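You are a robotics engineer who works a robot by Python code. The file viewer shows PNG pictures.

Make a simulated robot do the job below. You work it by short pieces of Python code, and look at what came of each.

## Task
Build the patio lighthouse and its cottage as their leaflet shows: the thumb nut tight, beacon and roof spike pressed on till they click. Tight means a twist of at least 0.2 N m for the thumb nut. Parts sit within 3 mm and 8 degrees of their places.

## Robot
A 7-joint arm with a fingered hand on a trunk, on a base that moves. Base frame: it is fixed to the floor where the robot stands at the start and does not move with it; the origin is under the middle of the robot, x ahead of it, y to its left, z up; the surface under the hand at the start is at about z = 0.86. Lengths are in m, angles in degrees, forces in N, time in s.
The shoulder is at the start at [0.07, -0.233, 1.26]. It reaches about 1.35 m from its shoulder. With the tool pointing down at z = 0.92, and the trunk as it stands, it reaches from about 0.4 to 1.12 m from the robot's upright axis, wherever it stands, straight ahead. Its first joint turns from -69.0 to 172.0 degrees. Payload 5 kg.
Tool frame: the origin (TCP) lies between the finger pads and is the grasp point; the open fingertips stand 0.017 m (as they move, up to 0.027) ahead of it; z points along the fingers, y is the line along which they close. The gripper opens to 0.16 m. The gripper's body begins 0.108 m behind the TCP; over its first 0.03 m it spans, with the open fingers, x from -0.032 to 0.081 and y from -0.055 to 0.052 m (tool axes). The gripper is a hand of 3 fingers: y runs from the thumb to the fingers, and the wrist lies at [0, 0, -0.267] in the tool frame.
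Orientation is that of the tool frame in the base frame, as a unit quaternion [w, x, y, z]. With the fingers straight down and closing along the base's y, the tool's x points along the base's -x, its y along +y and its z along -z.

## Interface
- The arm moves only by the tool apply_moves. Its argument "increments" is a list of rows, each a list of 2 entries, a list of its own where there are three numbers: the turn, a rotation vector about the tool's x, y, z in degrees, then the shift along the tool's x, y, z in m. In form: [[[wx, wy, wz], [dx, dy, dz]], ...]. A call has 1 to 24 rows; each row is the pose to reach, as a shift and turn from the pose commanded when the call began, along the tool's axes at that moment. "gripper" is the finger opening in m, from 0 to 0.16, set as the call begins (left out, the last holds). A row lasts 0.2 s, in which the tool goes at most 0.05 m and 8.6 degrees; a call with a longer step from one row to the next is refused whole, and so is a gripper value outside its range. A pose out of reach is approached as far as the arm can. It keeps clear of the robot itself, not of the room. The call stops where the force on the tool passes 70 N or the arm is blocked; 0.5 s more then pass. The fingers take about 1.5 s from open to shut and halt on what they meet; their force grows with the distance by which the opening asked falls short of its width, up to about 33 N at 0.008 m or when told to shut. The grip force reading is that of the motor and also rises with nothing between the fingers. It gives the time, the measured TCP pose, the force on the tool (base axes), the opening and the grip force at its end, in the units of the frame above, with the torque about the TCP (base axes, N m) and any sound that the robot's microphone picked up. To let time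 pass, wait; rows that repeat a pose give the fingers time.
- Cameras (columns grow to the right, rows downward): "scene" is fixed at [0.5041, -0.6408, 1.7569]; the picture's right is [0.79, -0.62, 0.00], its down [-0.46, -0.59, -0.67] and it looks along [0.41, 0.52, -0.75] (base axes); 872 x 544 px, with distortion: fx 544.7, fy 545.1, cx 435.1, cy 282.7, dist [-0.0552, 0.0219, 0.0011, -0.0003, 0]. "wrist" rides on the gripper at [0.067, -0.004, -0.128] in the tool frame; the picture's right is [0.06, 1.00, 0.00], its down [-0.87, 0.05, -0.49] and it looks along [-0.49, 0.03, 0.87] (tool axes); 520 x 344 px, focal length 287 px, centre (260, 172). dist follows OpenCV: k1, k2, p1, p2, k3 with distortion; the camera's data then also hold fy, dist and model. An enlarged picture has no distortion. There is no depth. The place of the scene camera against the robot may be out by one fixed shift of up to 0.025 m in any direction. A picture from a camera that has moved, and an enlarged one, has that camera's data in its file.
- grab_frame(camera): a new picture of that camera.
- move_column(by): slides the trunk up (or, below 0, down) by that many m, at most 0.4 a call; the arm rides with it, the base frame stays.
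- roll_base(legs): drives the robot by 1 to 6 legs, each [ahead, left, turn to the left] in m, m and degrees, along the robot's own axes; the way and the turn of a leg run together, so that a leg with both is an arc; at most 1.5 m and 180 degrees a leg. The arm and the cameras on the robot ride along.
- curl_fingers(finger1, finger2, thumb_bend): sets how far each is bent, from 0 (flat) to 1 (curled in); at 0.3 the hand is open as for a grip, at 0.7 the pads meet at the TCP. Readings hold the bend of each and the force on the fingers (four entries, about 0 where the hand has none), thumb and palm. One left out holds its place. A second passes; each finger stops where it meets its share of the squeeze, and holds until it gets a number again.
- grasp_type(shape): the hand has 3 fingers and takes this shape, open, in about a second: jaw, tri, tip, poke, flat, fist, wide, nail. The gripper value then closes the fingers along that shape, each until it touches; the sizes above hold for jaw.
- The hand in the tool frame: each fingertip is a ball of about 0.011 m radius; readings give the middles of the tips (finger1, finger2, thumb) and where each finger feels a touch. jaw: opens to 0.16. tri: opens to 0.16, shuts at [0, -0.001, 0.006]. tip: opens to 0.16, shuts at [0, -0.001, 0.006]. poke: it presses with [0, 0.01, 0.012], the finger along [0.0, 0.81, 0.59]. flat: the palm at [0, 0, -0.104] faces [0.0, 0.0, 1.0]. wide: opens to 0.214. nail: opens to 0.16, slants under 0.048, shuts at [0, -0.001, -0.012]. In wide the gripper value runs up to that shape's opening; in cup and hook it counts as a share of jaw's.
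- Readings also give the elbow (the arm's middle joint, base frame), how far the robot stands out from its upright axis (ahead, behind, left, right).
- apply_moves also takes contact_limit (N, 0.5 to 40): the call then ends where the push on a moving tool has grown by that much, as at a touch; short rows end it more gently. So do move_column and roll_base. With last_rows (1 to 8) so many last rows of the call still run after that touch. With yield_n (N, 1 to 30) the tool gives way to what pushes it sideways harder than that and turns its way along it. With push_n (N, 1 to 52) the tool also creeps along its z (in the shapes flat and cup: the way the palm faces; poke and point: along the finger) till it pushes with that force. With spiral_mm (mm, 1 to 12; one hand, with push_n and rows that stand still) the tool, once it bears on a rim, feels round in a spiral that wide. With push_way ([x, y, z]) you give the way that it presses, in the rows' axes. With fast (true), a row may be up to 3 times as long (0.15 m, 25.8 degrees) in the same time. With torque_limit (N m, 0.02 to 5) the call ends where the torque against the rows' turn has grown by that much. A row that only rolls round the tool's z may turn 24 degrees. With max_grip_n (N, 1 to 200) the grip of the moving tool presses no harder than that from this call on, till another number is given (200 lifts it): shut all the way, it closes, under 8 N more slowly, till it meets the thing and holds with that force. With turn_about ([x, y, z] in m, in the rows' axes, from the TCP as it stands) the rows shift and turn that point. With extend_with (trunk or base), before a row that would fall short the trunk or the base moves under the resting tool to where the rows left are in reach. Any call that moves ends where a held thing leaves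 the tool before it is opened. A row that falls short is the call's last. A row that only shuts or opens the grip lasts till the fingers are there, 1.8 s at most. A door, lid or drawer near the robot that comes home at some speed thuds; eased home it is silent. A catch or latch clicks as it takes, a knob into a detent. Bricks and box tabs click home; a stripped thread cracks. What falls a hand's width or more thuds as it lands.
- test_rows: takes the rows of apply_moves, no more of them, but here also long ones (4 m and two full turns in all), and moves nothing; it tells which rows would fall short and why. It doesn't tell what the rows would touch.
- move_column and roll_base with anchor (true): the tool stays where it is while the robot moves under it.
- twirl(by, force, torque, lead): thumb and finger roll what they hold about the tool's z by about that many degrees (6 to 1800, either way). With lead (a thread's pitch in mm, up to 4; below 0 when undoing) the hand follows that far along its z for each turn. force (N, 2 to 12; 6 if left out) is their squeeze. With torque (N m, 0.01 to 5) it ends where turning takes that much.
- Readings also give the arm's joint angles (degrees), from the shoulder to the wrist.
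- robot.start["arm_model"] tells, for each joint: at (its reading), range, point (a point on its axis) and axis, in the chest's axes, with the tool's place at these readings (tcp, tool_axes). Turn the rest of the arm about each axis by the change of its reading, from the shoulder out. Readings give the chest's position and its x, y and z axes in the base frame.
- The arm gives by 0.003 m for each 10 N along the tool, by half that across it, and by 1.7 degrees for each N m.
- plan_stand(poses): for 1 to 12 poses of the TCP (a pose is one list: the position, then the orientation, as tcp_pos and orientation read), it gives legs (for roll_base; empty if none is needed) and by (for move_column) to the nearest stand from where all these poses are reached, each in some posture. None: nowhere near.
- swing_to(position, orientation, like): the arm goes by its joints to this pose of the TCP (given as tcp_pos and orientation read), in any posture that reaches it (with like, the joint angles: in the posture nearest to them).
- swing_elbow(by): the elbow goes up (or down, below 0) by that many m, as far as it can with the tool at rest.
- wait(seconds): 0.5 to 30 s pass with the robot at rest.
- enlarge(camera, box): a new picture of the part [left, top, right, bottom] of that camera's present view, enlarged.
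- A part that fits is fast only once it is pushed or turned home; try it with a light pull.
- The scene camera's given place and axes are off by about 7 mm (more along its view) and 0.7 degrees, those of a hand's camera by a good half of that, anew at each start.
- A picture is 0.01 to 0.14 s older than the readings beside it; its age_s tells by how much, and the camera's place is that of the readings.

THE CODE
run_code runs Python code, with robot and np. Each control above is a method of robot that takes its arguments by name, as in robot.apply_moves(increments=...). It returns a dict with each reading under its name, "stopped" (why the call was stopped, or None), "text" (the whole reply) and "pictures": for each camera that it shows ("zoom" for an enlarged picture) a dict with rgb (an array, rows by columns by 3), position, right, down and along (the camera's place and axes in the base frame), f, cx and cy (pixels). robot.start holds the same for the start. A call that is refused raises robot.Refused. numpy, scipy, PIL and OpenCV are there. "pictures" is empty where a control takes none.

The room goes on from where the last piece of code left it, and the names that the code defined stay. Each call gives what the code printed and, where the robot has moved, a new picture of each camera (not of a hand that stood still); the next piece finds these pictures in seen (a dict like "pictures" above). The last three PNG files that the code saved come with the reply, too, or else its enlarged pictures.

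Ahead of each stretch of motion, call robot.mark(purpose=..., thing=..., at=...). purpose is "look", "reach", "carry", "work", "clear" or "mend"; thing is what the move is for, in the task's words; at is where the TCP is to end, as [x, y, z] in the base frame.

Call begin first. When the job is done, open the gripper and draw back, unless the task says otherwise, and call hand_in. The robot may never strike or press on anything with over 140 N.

Request:
begin()

```text
The code runs in /workdir/runs/start0.
clock: 0.0
tcp_pos: [0.609, 0.3323, 1.1316]
orientation: [-0.001, 0.0, 1.0, 0.0]
wrist_force: [-0.4, 0.2, -0.2]
wrist_torque: [0.02, 0.02, -0.03]
finger_gap: 0.1597
grasp_force: 0.1
shape: jaw
bend: [0.3, 0.3, 0.3]
finger forces: [0.1, 0.1, 0.0, 0.0, 0.1, 0.0]
fingertips: [[0.0146, 0.0903, 0.0073], [-0.0151, 0.0895, 0.0068], [0.0007, -0.0919, 0.005]]
joint angles: [117.4, -10.1, -93.2, 86.0, -83.7, 27.2, 96.9]
elbow: [0.5554, -0.0969, 1.5081]
trunk travel left (down, up): [-0.65, 0.29]
robot x, y, heading: [0.0042, 0.0008, 0.0]
stands out: [0.664, 0.28, 0.435, 0.314]
chest position: [0.0056, -0.001, 1.2593]
chest axes: [[1.0, 0.0, -0.0044], [0.0, 1.0, 0.0002], [0.0044, -0.0002, 1.0]]
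at 0 s; pictures: scene, wrist
```

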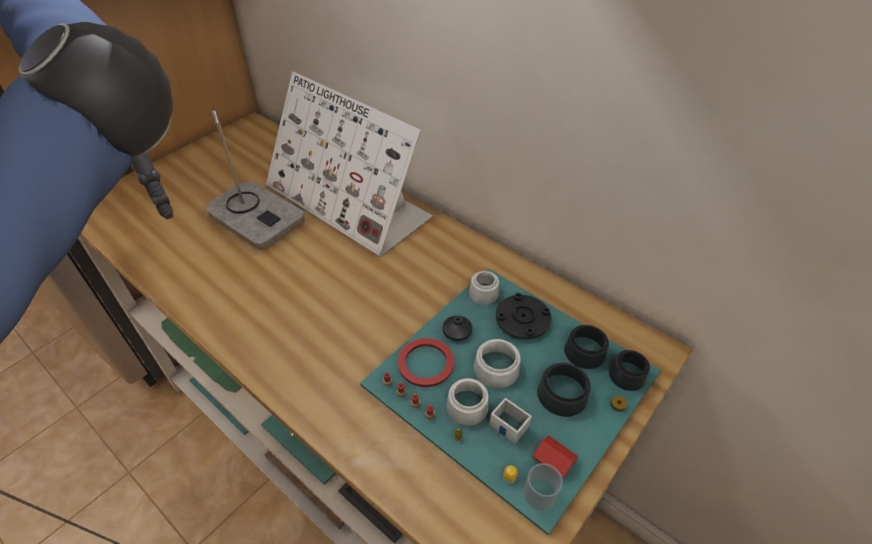

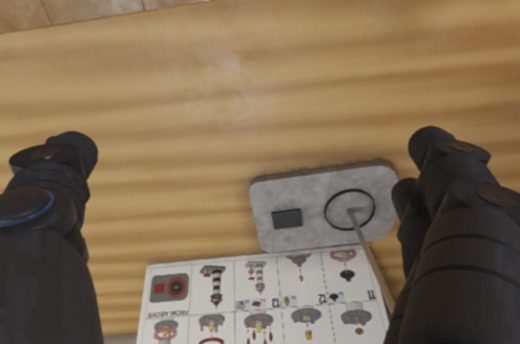

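```python
from PIL import Image
import cv2
print(robot.start.keys())
for k,v in robot.start['pictures'].items():
    print(k,{a:(b if a!='rgb' else b.shape) for a,b in v.items()})
print(robot.start['arm_model'])
r=robot.enlarge(camera='scene',box=[255,60,435,260])
z=r['pictures']['zoom']; print({a:(b if a!='rgb' else b.shape) for a,b in z.items()})
Image.fromarray(z['rgb']).save('leaf.png')
r=robot.enlarge(camera='scene',box=[350,260,680,544])
z=r['pictures']['zoom']; print({a:(b if a!='rgb' else b.shape) for a,b in z.items()})
Image.fromarray(z['rgb']).save('parts.png')
```

```text
dict_keys(['stopped', 'text', 'clock', 'tcp_pos', 'orientation', 'wrist_force', 'wrist_torque', 'finger_gap', 'grasp_force', 'shape', 'bend', 'finger forces', 'fingertips', 'joint angles', 'elbow', 'trunk travel left (down, up)', 'robot x, y, heading', 'stands out', 'chest position', 'chest axes', 'pictures', 'arm_model'])
scene {'position': array([ 0.5041, -0.6408,  1.7569]), 'right': array([ 0.7857, -0.6186,  0.    ]), 'down': array([-0.4614, -0.5859, -0.6662]), 'along': array([ 0.4121,  0.5234, -0.7458]), 'f': 544.7, 'cx': 435.1, 'cy': 282.7, 'fy': 545.1, 'dist': array([-0.0552,  0.0219,  0.0011, -0.0003,  0.    ]), 'model': 'radial', 'age_s': 0.051, 'rgb': (544, 872, 3)}
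wrist {'position': array([0.5408, 0.3275, 1.2596]), 'right': array([-6.170e-02,  9.981e-01, -5.000e-04]), 'down': array([0.8694, 0.054 , 0.4913]), 'along': array([ 0.4903,  0.0298, -0.871 ]), 'f': 286.9, 'cx': 260.0, 'cy': 172.0, 'age_s': 0.03, 'rgb': (344, 520, 3)}
{'at': [117.38, -10.13, -93.18, 85.97, -83.71, 27.24, 96.86], 'range': [[-66.0, 170.0], [-23.0, 147.0], [-147.0, 147.0], [2.0, 144.0], [-84.0, 84.0], [-115.0, 115.0], [-172.0, 172.0]], 'point': [[0.0644, -0.1451, 0.0009], [0.0644, -0.233, 0.0009], [0.2113, -0.2034, 0.0778], [0.5493, -0.0972, 0.2524], [0.5535, 0.3279, 0.2282], [0.5969, 0.3331, 0.1448], [0.5974, 0.3331, 0.0898]], 'axis': [[0.0, -1.0, 0.0002], [0.4639, -0.0001, -0.8859], [0.8721, 0.1759, 0.4566], [-0.4718, 0.0547, 0.88], [0.8791, 0.1064, 0.4647], [-0.1196, 0.9928, -0.0012], [0.0079, -0.0003, -1.0]], 'slides': [False, False, False, False, False, False, False], 'tcp': [0.599, 0.333, -0.122], 'tool_axes': [[-1.0, -0.0002, -0.0079], [-0.0002, 1.0, -0.0003], [0.0079, -0.0003, -1.0]]}
{'position': array([ 0.5041, -0.6408,  1.7569]), 'right': array([ 0.7857, -0.6186,  0.    ]), 'down': array([-0.4614, -0.5859, -0.6662]), 'along': array([ 0.4121,  0.5234, -0.7458]), 'f': 1460.4, 'cx': 680.9, 'cy': 605.7, 'age_s': 0.051, 'rgb': (545, 872, 3)}
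{'position': array([ 0.5041, -0.6408,  1.7569]), 'right': array([ 0.7857, -0.6186,  0.    ]), 'down': array([-0.4614, -0.5859, -0.6662]), 'along': array([ 0.4121,  0.5234, -0.7458]), 'f': 1027.0, 'cx': 281.5, 'cy': 43.3, 'age_s': 0.051, 'rgb': (545, 872, 3)}
at 0 s; pictures: leaf.png, parts.png
```

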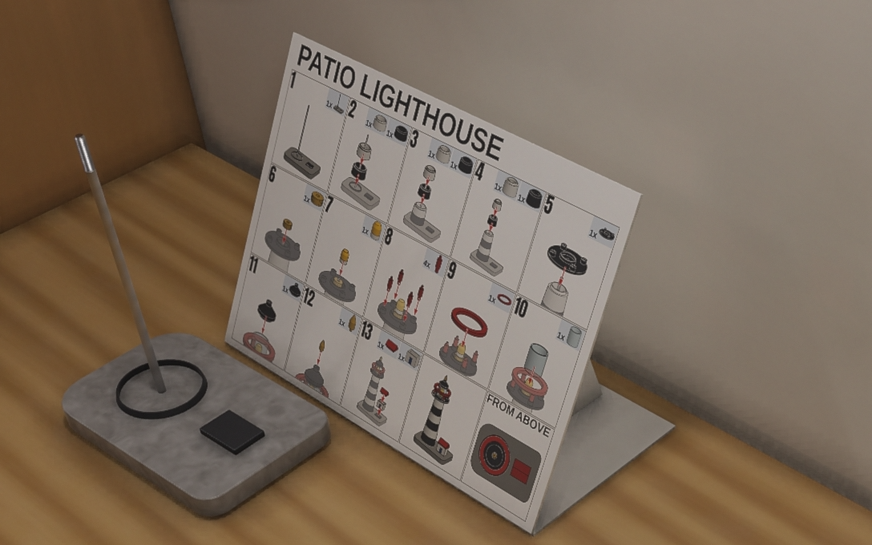

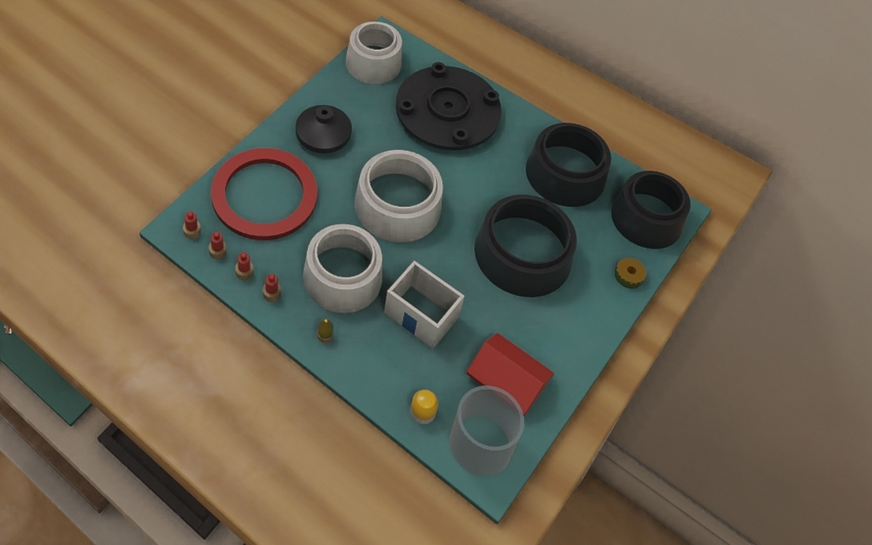

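```python
def zoom(cam,box,name=None):
    r=robot.enlarge(camera=cam,box=[int(b) for b in box]); z=r['pictures']['zoom']
    if name: Image.fromarray(z['rgb']).save(name)
    return z
z1=zoom('scene',[275,80,375,145],'l1.png')
z2=zoom('scene',[330,105,430,170],'l2.png')
z3=zoom('scene',[262,125,362,190],'l3.png')
print(z1['f'])
```

```text
4436.1
at 0 s; pictures: l1.png, l2.png, l3.png
```

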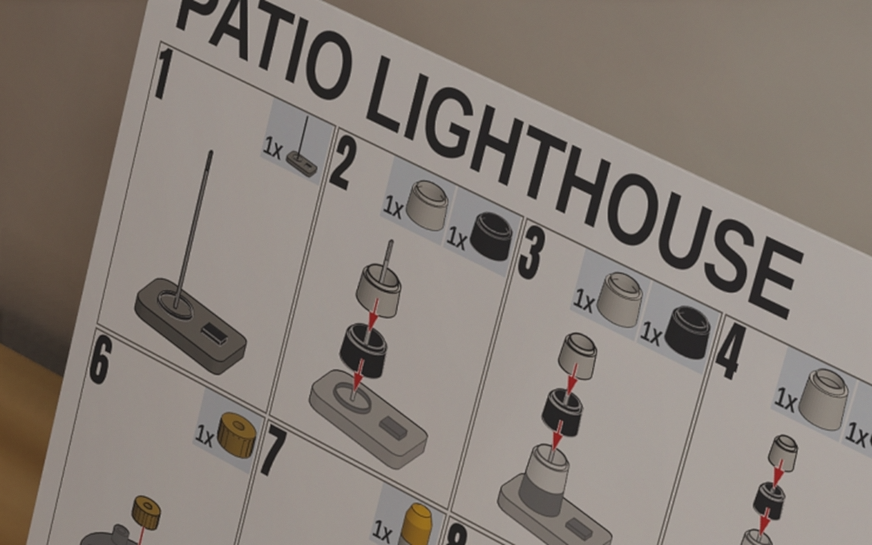

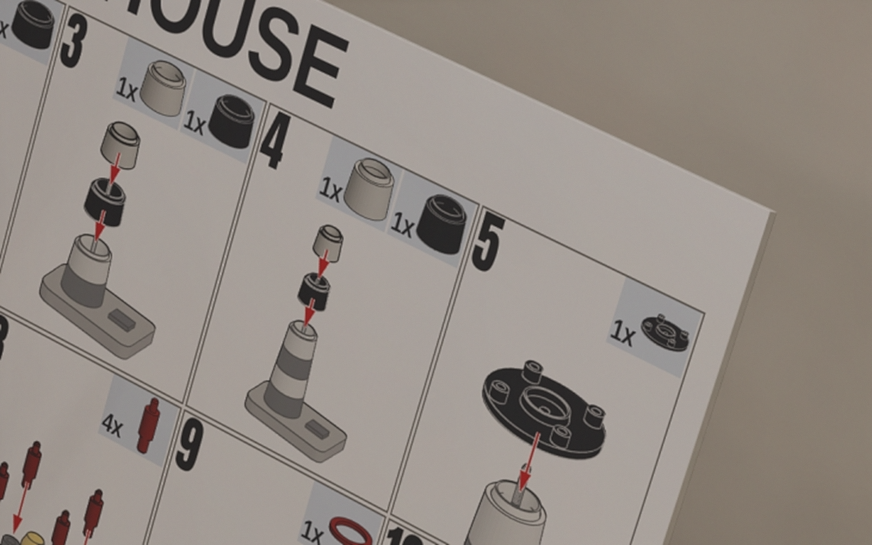

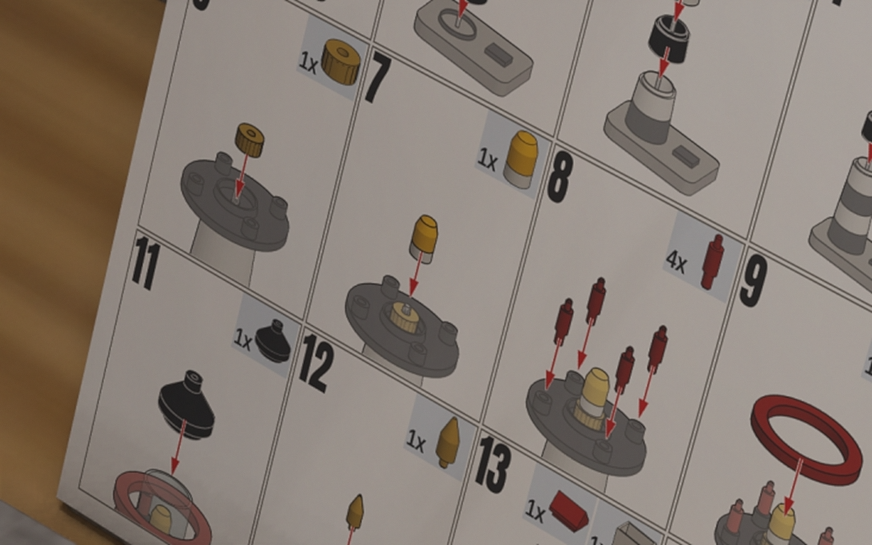

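```python
z1=zoom('scene',[315,150,415,215],'l1.png')
z2=zoom('scene',[262,160,352,220],'l2.png')
z3=zoom('scene',[305,185,405,255],'l3.png')
```

```text
at 0 s; pictures: l1.png, l2.png, l3.png
```

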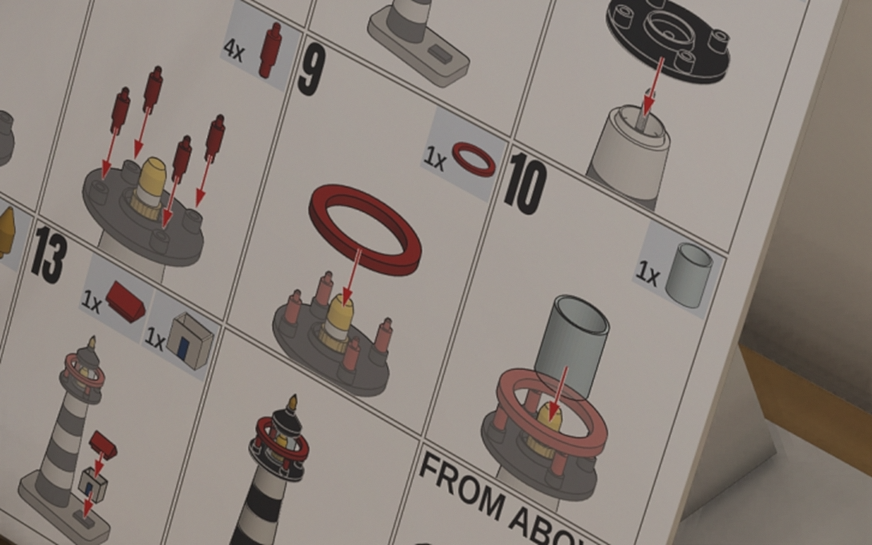

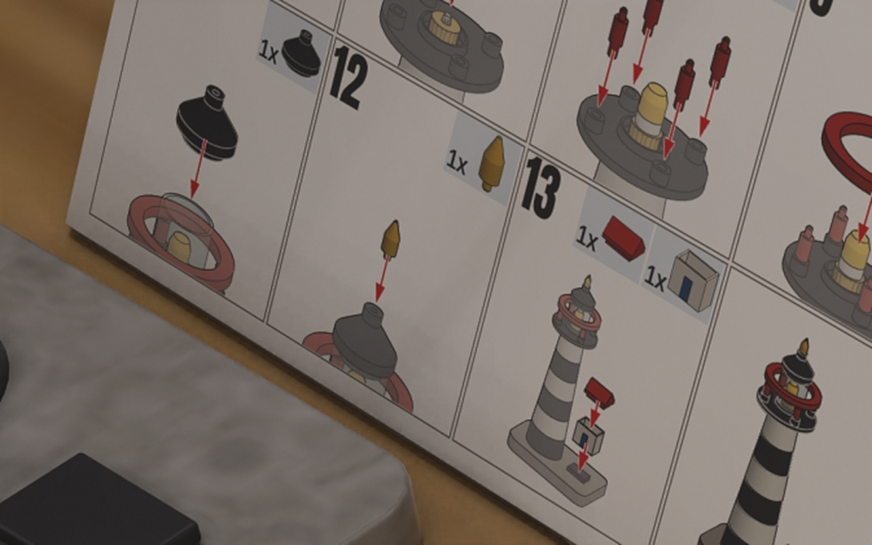

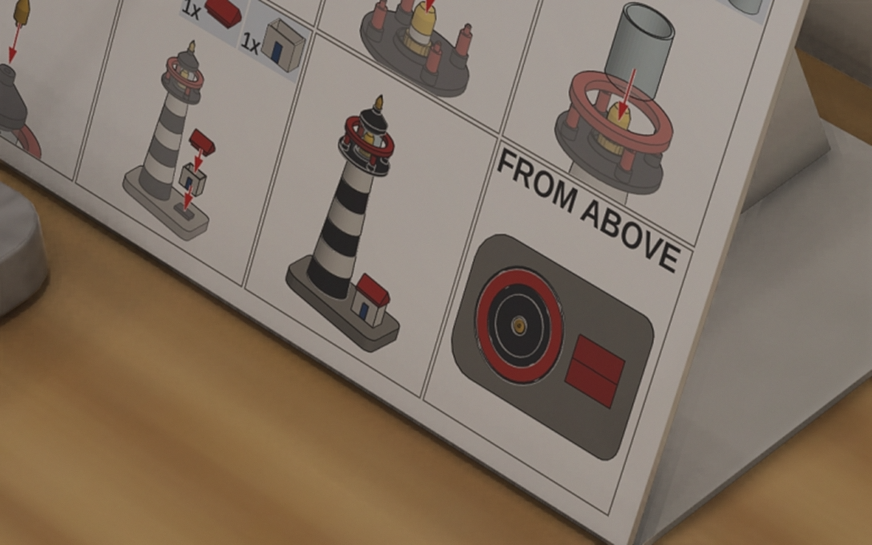

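```python
Z={}
Z['a']=zoom('scene',[370,330,500,430],'l1.png')
Z['b']=zoom('scene',[435,260,565,350],'l2.png')
Z['c']=zoom('scene',[525,315,665,420],'l3.png')
for k in 'abc': print(Z[k]['f'],Z[k]['cx'],Z[k]['cy'])
```

```text
2954.8 436.4 -256.6
3290.7 42.4 137.4
2790.6 -391.0 -165.8
at 0 s; pictures: l1.png, l2.png, l3.png
```

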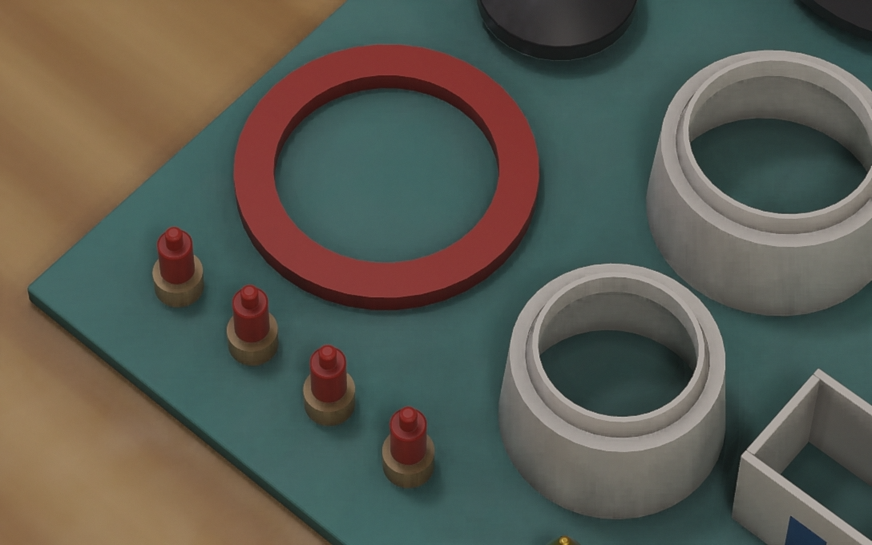

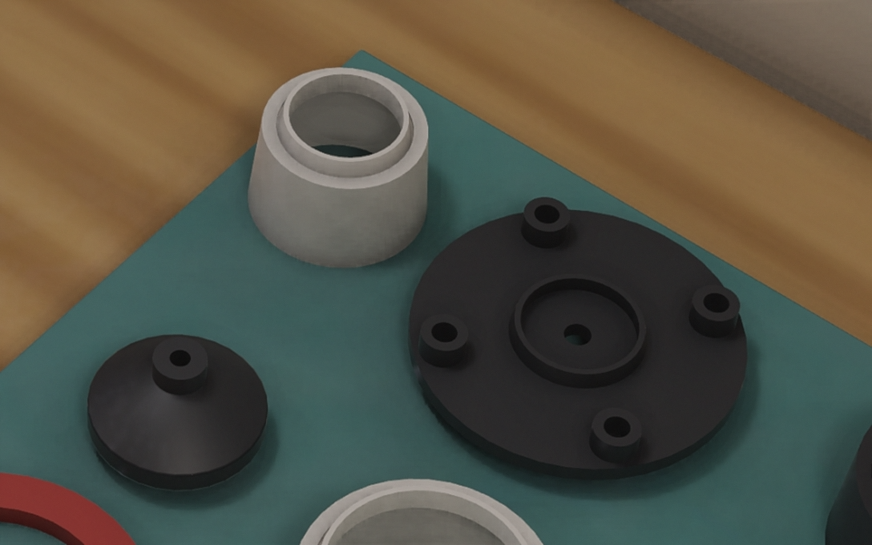

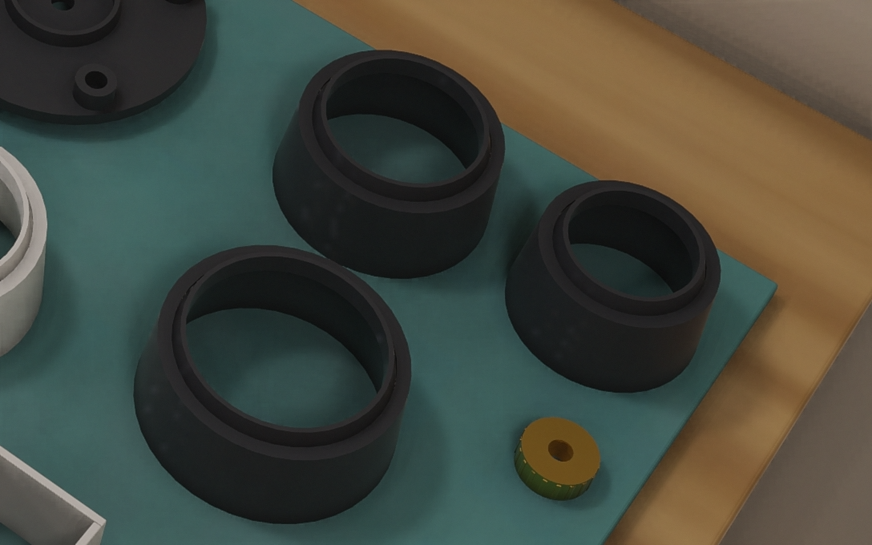

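```python
Z['d']=zoom('scene',[440,370,560,450],'l1.png')
Z['e']=zoom('scene',[480,425,600,520],'l2.png')
Z['f']=zoom('scene',[195,170,315,255],'l3.png')
for k in 'def': print(Z[k]['f'],Z[k]['cx'],Z[k]['cy'])
```

```text
3668.9 -4.3 -588.4
3044.4 -157.2 -797.2
3436.4 1582.4 720.3
at 0 s; pictures: l1.png, l2.png, l3.png
```

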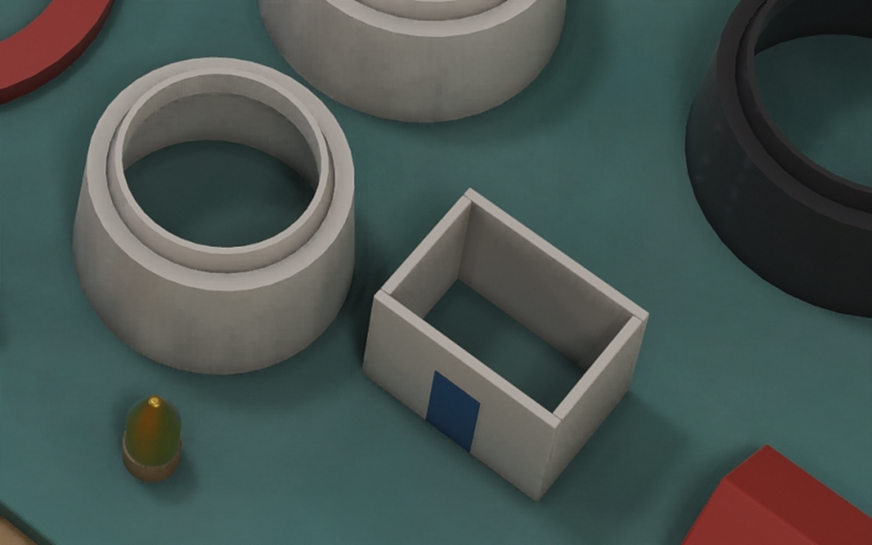

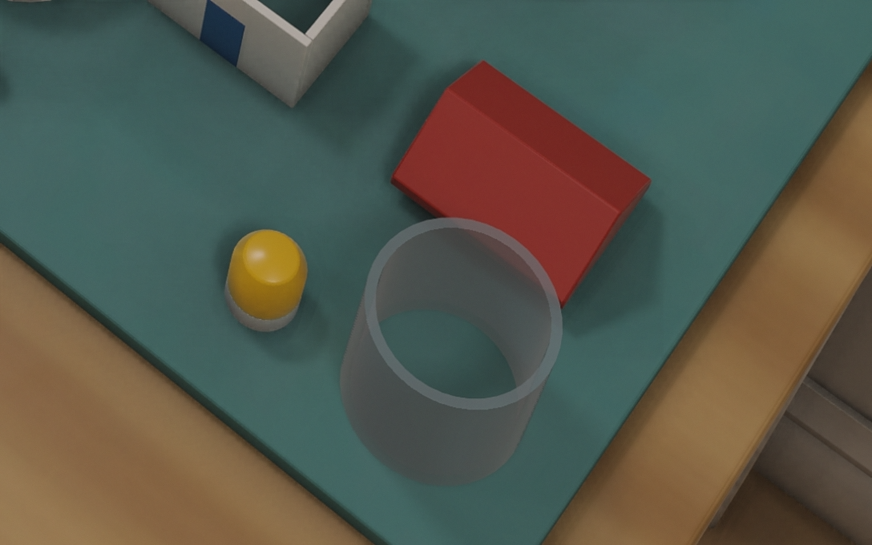

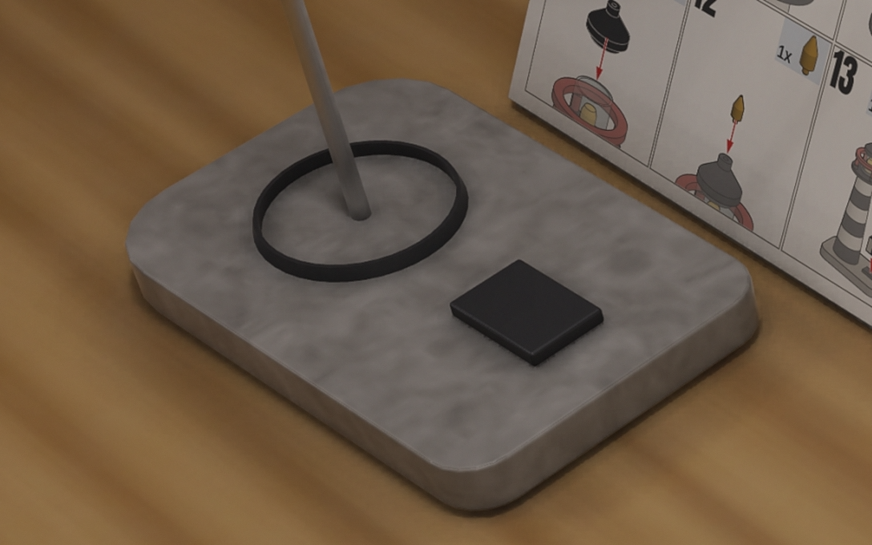

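```python
Z['g']=zoom('scene',[180,95,300,215],'l1.png')
Z['w0']=zoom('wrist',[240,140,420,260],'l2.png')
Z['w1']=zoom('wrist',[130,230,410,344],'l3.png')
for k in ['g','w0','w1']: print({a:(b if a!='rgb' else b.shape) for a,b in Z[k].items()})
S0=robot.start['pictures']['scene']; W0=robot.start['pictures']['wrist']
def ray(c,u,v):
    x=(u-c['cx'])/c['f']; y=(v-c['cy'])/c.get('fy',c['f'])
    if 'dist' in c and c['dist'] is not None:
        p=cv2.undistortPoints(np.array([[[x,y]]],float),np.eye(3),np.array(c['dist'],float))[0,0]; x,y=p
    d=np.array(c['along'])+x*np.array(c['right'])+y*np.array(c['down'])
    return np.array(c['position'],float),d/np.linalg.norm(d)
def onz(c,u,v,z):
    o,d=ray(c,u,v); return o+d*(z-o[2])/d[2]
def proj(c,P):
    P=np.atleast_2d(P)-np.array(c['position'])
    x=P@np.array(c['right']);y=P@np.array(c['down']);w=P@np.array(c['along'])
    x=x/w;y=y/w
    if 'dist' in c and c['dist'] is not None:
        k1,k2,p1,p2,k3=c['dist']; r2=x*x+y*y; rr=1+k1*r2+k2*r2**2+k3*r2**3
        x,y=x*rr+2*p1*x*y+p2*(r2+2*x*x), y*rr+p1*(r2+2*y*y)+2*p2*x*y
    return np.stack([c['cx']+c['f']*x,c['cy']+c.get('fy',c['f'])*y],-1).squeeze()
def tri(*obs):
    A=np.zeros((3,3));b=np.zeros(3);rs=[]
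    for c,u,v in obs:
        o,d=ray(c,u,v);M=np.eye(3)-np.outer(d,d);A+=M;b+=M@o;rs.append((M,o))
    p=np.linalg.solve(A,b)
    return p,[np.linalg.norm(M@(p-o)) for M,o in rs]
```

```text
{'position': array([ 0.5041, -0.6408,  1.7569]), 'right': array([ 0.7857, -0.6186,  0.    ]), 'down': array([-0.4614, -0.5859, -0.6662]), 'along': array([ 0.4121,  0.5234, -0.7458]), 'f': 2412.3, 'cx': 1310.8, 'cy': 845.9, 'age_s': 0.051, 'rgb': (545, 872, 3)}
{'position': array([0.5408, 0.3275, 1.2596]), 'right': array([-6.170e-02,  9.981e-01, -5.000e-04]), 'down': array([0.8694, 0.054 , 0.4913]), 'along': array([ 0.4903,  0.0298, -0.871 ]), 'f': 822.4, 'cx': 59.3, 'cy': 91.7, 'age_s': 0.03, 'rgb': (344, 520, 3)}
{'position': array([0.5408, 0.3275, 1.2596]), 'right': array([-6.170e-02,  9.981e-01, -5.000e-04]), 'down': array([0.8694, 0.054 , 0.4913]), 'along': array([ 0.4903,  0.0298, -0.871 ]), 'f': 532.8, 'cx': 241.4, 'cy': 24.6, 'age_s': 0.03, 'rgb': (344, 520, 3)}
at 0 s; pictures: l1.png, l2.png, l3.png
```

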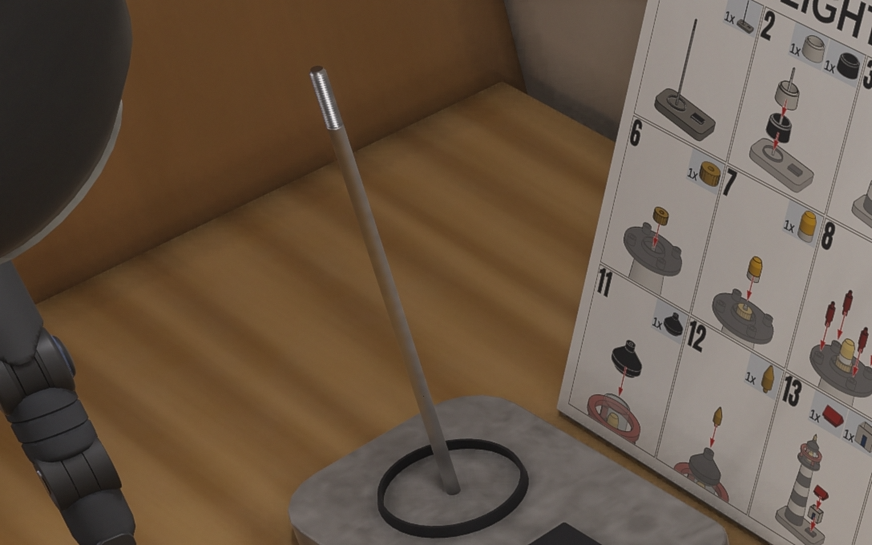

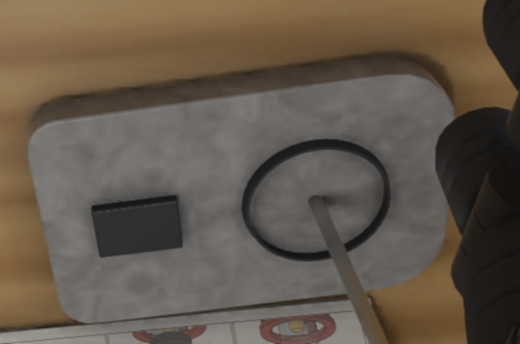

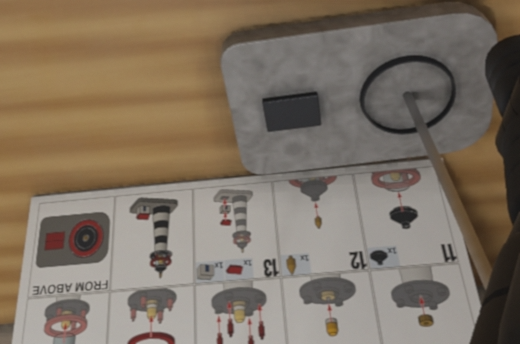

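```python
np.set_printoptions(precision=4,suppress=True,linewidth=150)
print('rod foot',tri((Z['f'],360,213),(Z['w0'],316,201)))
# pad top corners: scene f: left(451,305) top(519,260) right(603,309) bottom(534,355)
print(tri((Z['f'],451,305),(Z['w0'],178,202)))
print(tri((Z['f'],519,260),(Z['w0'],182,247)))
print(tri((Z['f'],603,309),(Z['w0'],100,257)))
print(tri((Z['f'],534,355),(Z['w0'],93,212)))
for z in (0.87,0.88,0.89):
    print(z,onz(Z['f'],360,213,z),onz(Z['w0'],316,201,z))
for nm,c,u,v in [('matL',Z['a'],29,290),('matTop',Z['b'],360,50),('matR',Z['c'],777,286)]:
    print(nm,onz(c,u,v,0.865))
for p in [(361,383),(492,270),(659,370),(549,532),(691,350),(558,544),(85,240),(255,113),(293,71),(420,129),(381,254),(267,186),(431,216)]:
    print(p,onz(S0,*p,0.86))
```

```text
rod foot (array([0.7827, 0.4723, 0.9027]), [np.float64(0.015527114880200213), np.float64(0.015527114880200324)])
(array([0.7873, 0.4006, 0.9025]), [np.float64(0.015882025870184543), np.float64(0.015882025870184266)])
(array([0.8174, 0.4064, 0.904 ]), [np.float64(0.014901480955161061), np.float64(0.014901480955160834)])
(array([0.8301, 0.3635, 0.9012]), [np.float64(0.01436636434134993), np.float64(0.014366364341350114)])
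(array([0.7993, 0.3573, 0.9001]), [np.float64(0.01510963487935744), np.float64(0.015109634879357339)])
0.87 [0.7791 0.4961 0.87  ] [0.8244 0.496  0.87  ]
0.88 [0.776  0.4833 0.88  ] [0.8171 0.4917 0.88  ]
0.89 [0.7729 0.4704 0.89  ] [0.8098 0.4873 0.89  ]
matL [ 0.7283 -0.1273  0.865 ]
matTop [ 1.1168 -0.0537  0.865 ]
matR [ 1.2002 -0.4636  0.865 ]
(361, 383) [ 0.7312 -0.1248  0.86  ]
(492, 270) [ 1.1243 -0.0606  0.86  ]
(659, 370) [ 1.2017 -0.4602  0.86  ]
(549, 532) [ 0.8147 -0.5375  0.86  ]
(691, 350) [ 1.2921 -0.4719  0.86  ]
(558, 544) [ 0.8127 -0.559   0.86  ]
(85, 240) [0.4188 0.6238 0.86  ]
(255, 113) [0.9975 0.8902 0.86  ]
(293, 71) [1.2201 1.0596 0.86  ]
(420, 129) [1.3431 0.4972 0.86  ]
(381, 254) [0.9563 0.1363 0.86  ]
(267, 186) [0.8625 0.5333 0.86  ]
(431, 216) [1.1289 0.1692 0.86  ]
at 0 s; pictures: none, as the robot has not moved
```

```python
from scipy.spatial.transform import Rotation as Rot
def Rq(q): return Rot.from_quat([q[1],q[2],q[3],q[0]]).as_matrix()
def qR(R):
    q=Rot.from_matrix(R).as_quat(); return [q[3],q[0],q[1],q[2]]
st=robot.start
R0=Rq(st['orientation']); p0=np.array(st['tcp_pos'])
tips=np.array(st['fingertips'])@R0.T+p0
Z['t']=zoom('scene',[110,140,230,230])
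def show(c,pts,name,circ=None,scale=1):
    im=c['rgb'].copy()
    if scale!=1: im=cv2.resize(im,None,fx=scale,fy=scale,interpolation=cv2.INTER_CUBIC)
    for P in pts:
        uv=np.atleast_2d(proj(c,P))
        for u,v in uv:
            if abs(u)<1e4 and abs(v)<1e4: cv2.circle(im,(int(round((u+.5)*scale-.5)),int(round((v+.5)*scale-.5))),1,(0,255,0),-1)
    Image.fromarray(im).save(name)
print(tips,proj(Z['t'],tips))
show(Z['t'],[tips],'l1.png')
print(proj(W0,tips))
show(W0,[tips],'l2.png',scale=2)
for h in (1.13,1.15,1.17): print(h,onz(Z['g'],318,69,h),onz(Z['g'],452,490,0.88))
```

```text
[[0.5944 0.4226 1.1243]
 [0.6241 0.4218 1.1248]
 [0.6083 0.2404 1.1266]] [[254.6596 126.2059]
 [344.3893  93.7632]
 [495.8546 382.653 ]]
[[439.0213 143.2257]
 [418.6037 192.0537]
 [ 81.527  149.7089]]
1.13 [0.7842 0.4999 1.13  ] [0.7756 0.4833 0.88  ]
1.15 [0.7752 0.4635 1.15  ] [0.7756 0.4833 0.88  ]
1.17 [0.7663 0.4272 1.17  ] [0.7756 0.4833 0.88  ]
at 0 s; pictures: l1.png, l2.png
```

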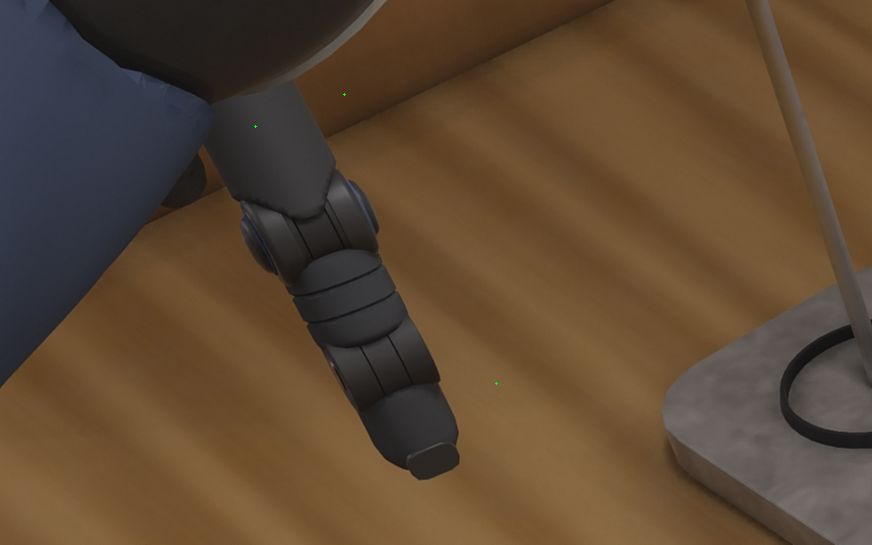

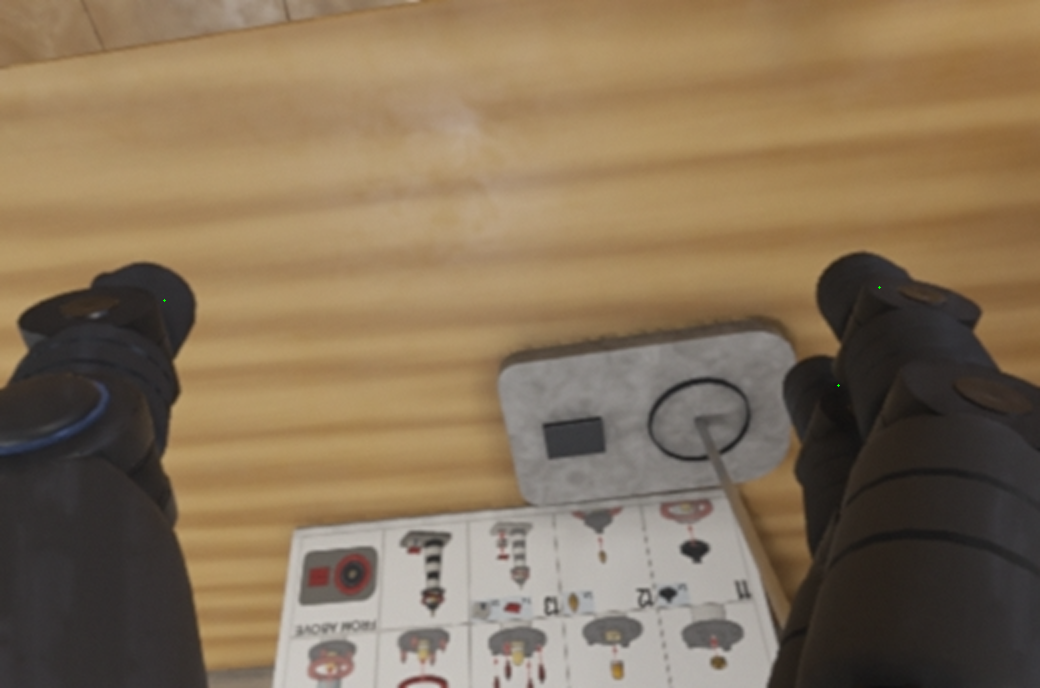

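```python
from scipy.optimize import least_squares
from scipy.ndimage import map_coordinates, gaussian_filter
# camera corrections: scene (shift in base frame, rotvec in camera frame), wrist (shift in camera frame, rotvec in camera frame)
CAL={'scene':np.zeros(6),'wrist':np.zeros(6)}
def kind(c): return 'scene' if np.linalg.norm(np.array(c['position'])-S0['position'])<1e-3 else 'wrist'
def cc(c,cal=None):
    cal=cal or CAL
    k=kind(c); e=cal[k]
    M=np.stack([c['right'],c['down'],c['along']],1)
    U,_,Vt=np.linalg.svd(M); M=U@Vt
    d=dict(c); d['position']=np.array(c['position'])+M@e[:3]
    M2=M@Rot.from_rotvec(e[3:]).as_matrix()
    d['right'],d['down'],d['along']=M2[:,0],M2[:,1],M2[:,2]
    return d
obs0=[('rod',Z['f'],360,213),('rod',Z['w0'],316,201),('p1',Z['f'],451,305),('p1',Z['w0'],178,202),('p2',Z['f'],519,260),('p2',Z['w0'],182,247),('p3',Z['f'],603,309),('p3',Z['w0'],100,257),('p4',Z['f'],534,355),('p4',Z['w0'],93,212)]
names=['rod','p1','p2','p3','p4']
def res(x):
    cal={'scene':x[:6],'wrist':x[6:12]}; P=dict(zip(names,x[12:].reshape(-1,3)))
    r=[]
    for n,c,u,v in obs0: r+=list((proj(cc(c,cal),P[n])-[u,v])/2)
    r+=list((proj(cc(Z['t'],cal),tips[2])-[415,432])/5)
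    r+=list(((proj(cc(W0,cal),tips)-np.array([[862,297],[823,394],[148,310]])/2)/1.5).ravel())
    r+=list(x[:3]/0.014)+list(x[3:6]/0.008)+list(x[6:9]/0.003)+list(x[9:12]/0.005)
    r+=[(P['rod'][2]-0.88)/0.006]
    return np.array(r)
x0=np.r_[np.zeros(12),np.tile([0.81,0.42,0.88],5)]
s=least_squares(res,x0,x_scale=0.01); print(s.x[:12],s.x[12:].reshape(-1,3),s.cost)
CAL={'scene':s.x[:6].copy(),'wrist':s.x[6:12].copy()}
cen={'K1':(564,389),'W2':(497,364),'K3':(587,346),'W4':(468,402),'K5':(629,370),'W6':(484,287),'gal':(523,316),'roof':(457,327),'rail':(426,362),'nut':(619,403),'glass':(543,486),'beacon':(510,474),'spike':(458,435),'walls':(510,421),'croof':(555,457),'posts':(408,396)}
ZP={}
for k,(u,v) in cen.items():
    ZP[k]=zoom('scene',[u-56,v-35,u+56,v+35] if v+35<544 else [u-56,474,u+56,544])
    print(k,onz(cc(S0),u,v,0.885),ZP[k]['f'])
def mosaic(ims,cols,name):
    h,w=ims[0].shape[:2]; rows=(len(ims)+cols-1)//cols
    M=np.zeros((rows*h,cols*w,3),np.uint8)
    for i,im in enumerate(ims): M[(i//cols)*h:(i//cols)*h+im.shape[0],(i%cols)*w:(i%cols)*w+im.shape[1]]=im
    Image.fromarray(M).save(name)
def bright(im,g=0.55): return (255*(im/255.)**g).astype(np.uint8)
mosaic([bright(ZP[k]['rgb']) for k in ['K1','W2','K3','W4']],2,'l1.png')
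mosaic([bright(ZP[k]['rgb']) for k in ['K5','W6','gal','roof']],2,'l2.png')
```

```text
[ 0.0136 -0.0045  0.0014  0.0102  0.0088  0.0041  0.0036 -0.0022 -0.0001  0.0036  0.0012 -0.001 ] [[0.8111 0.4944 0.8805]
 [0.8127 0.4149 0.8854]
 [0.845  0.4217 0.8861]
 [0.8566 0.3752 0.8858]
 [0.8238 0.3682 0.8854]] 4.27937466279584
K1 [ 1.0388 -0.3828  0.885 ] 4180.9
W2 [ 0.9795 -0.2644  0.885 ] 4211.8
K3 [ 1.1474 -0.3449  0.885 ] 4175.1
W4 [ 0.8821 -0.2917  0.885 ] 4206.6
K5 [ 1.1673 -0.4329  0.885 ] 4137.2
W6 [ 1.0931 -0.1018  0.885 ] 4230.1
gal [ 1.1021 -0.2116  0.885 ] 4217.0
roof [ 0.9773 -0.1484  0.885 ] 4233.3
rail [ 0.8761 -0.1759  0.885 ] 4227.4
nut [ 1.0953 -0.4663  0.885 ] 4140.3
glass [ 0.8757 -0.4859  0.885 ] 4110.4
beacon [ 0.8478 -0.4372  0.885 ] 4135.3
spike [ 0.826  -0.3299  0.885 ] 4186.0
walls [ 0.9152 -0.3671  0.885 ] 4175.7
croof [ 0.9278 -0.4637  0.885 ] 4130.3
posts [ 0.8045 -0.2139  0.885 ] 4211.8
at 0 s; pictures: l1.png, l2.png
```

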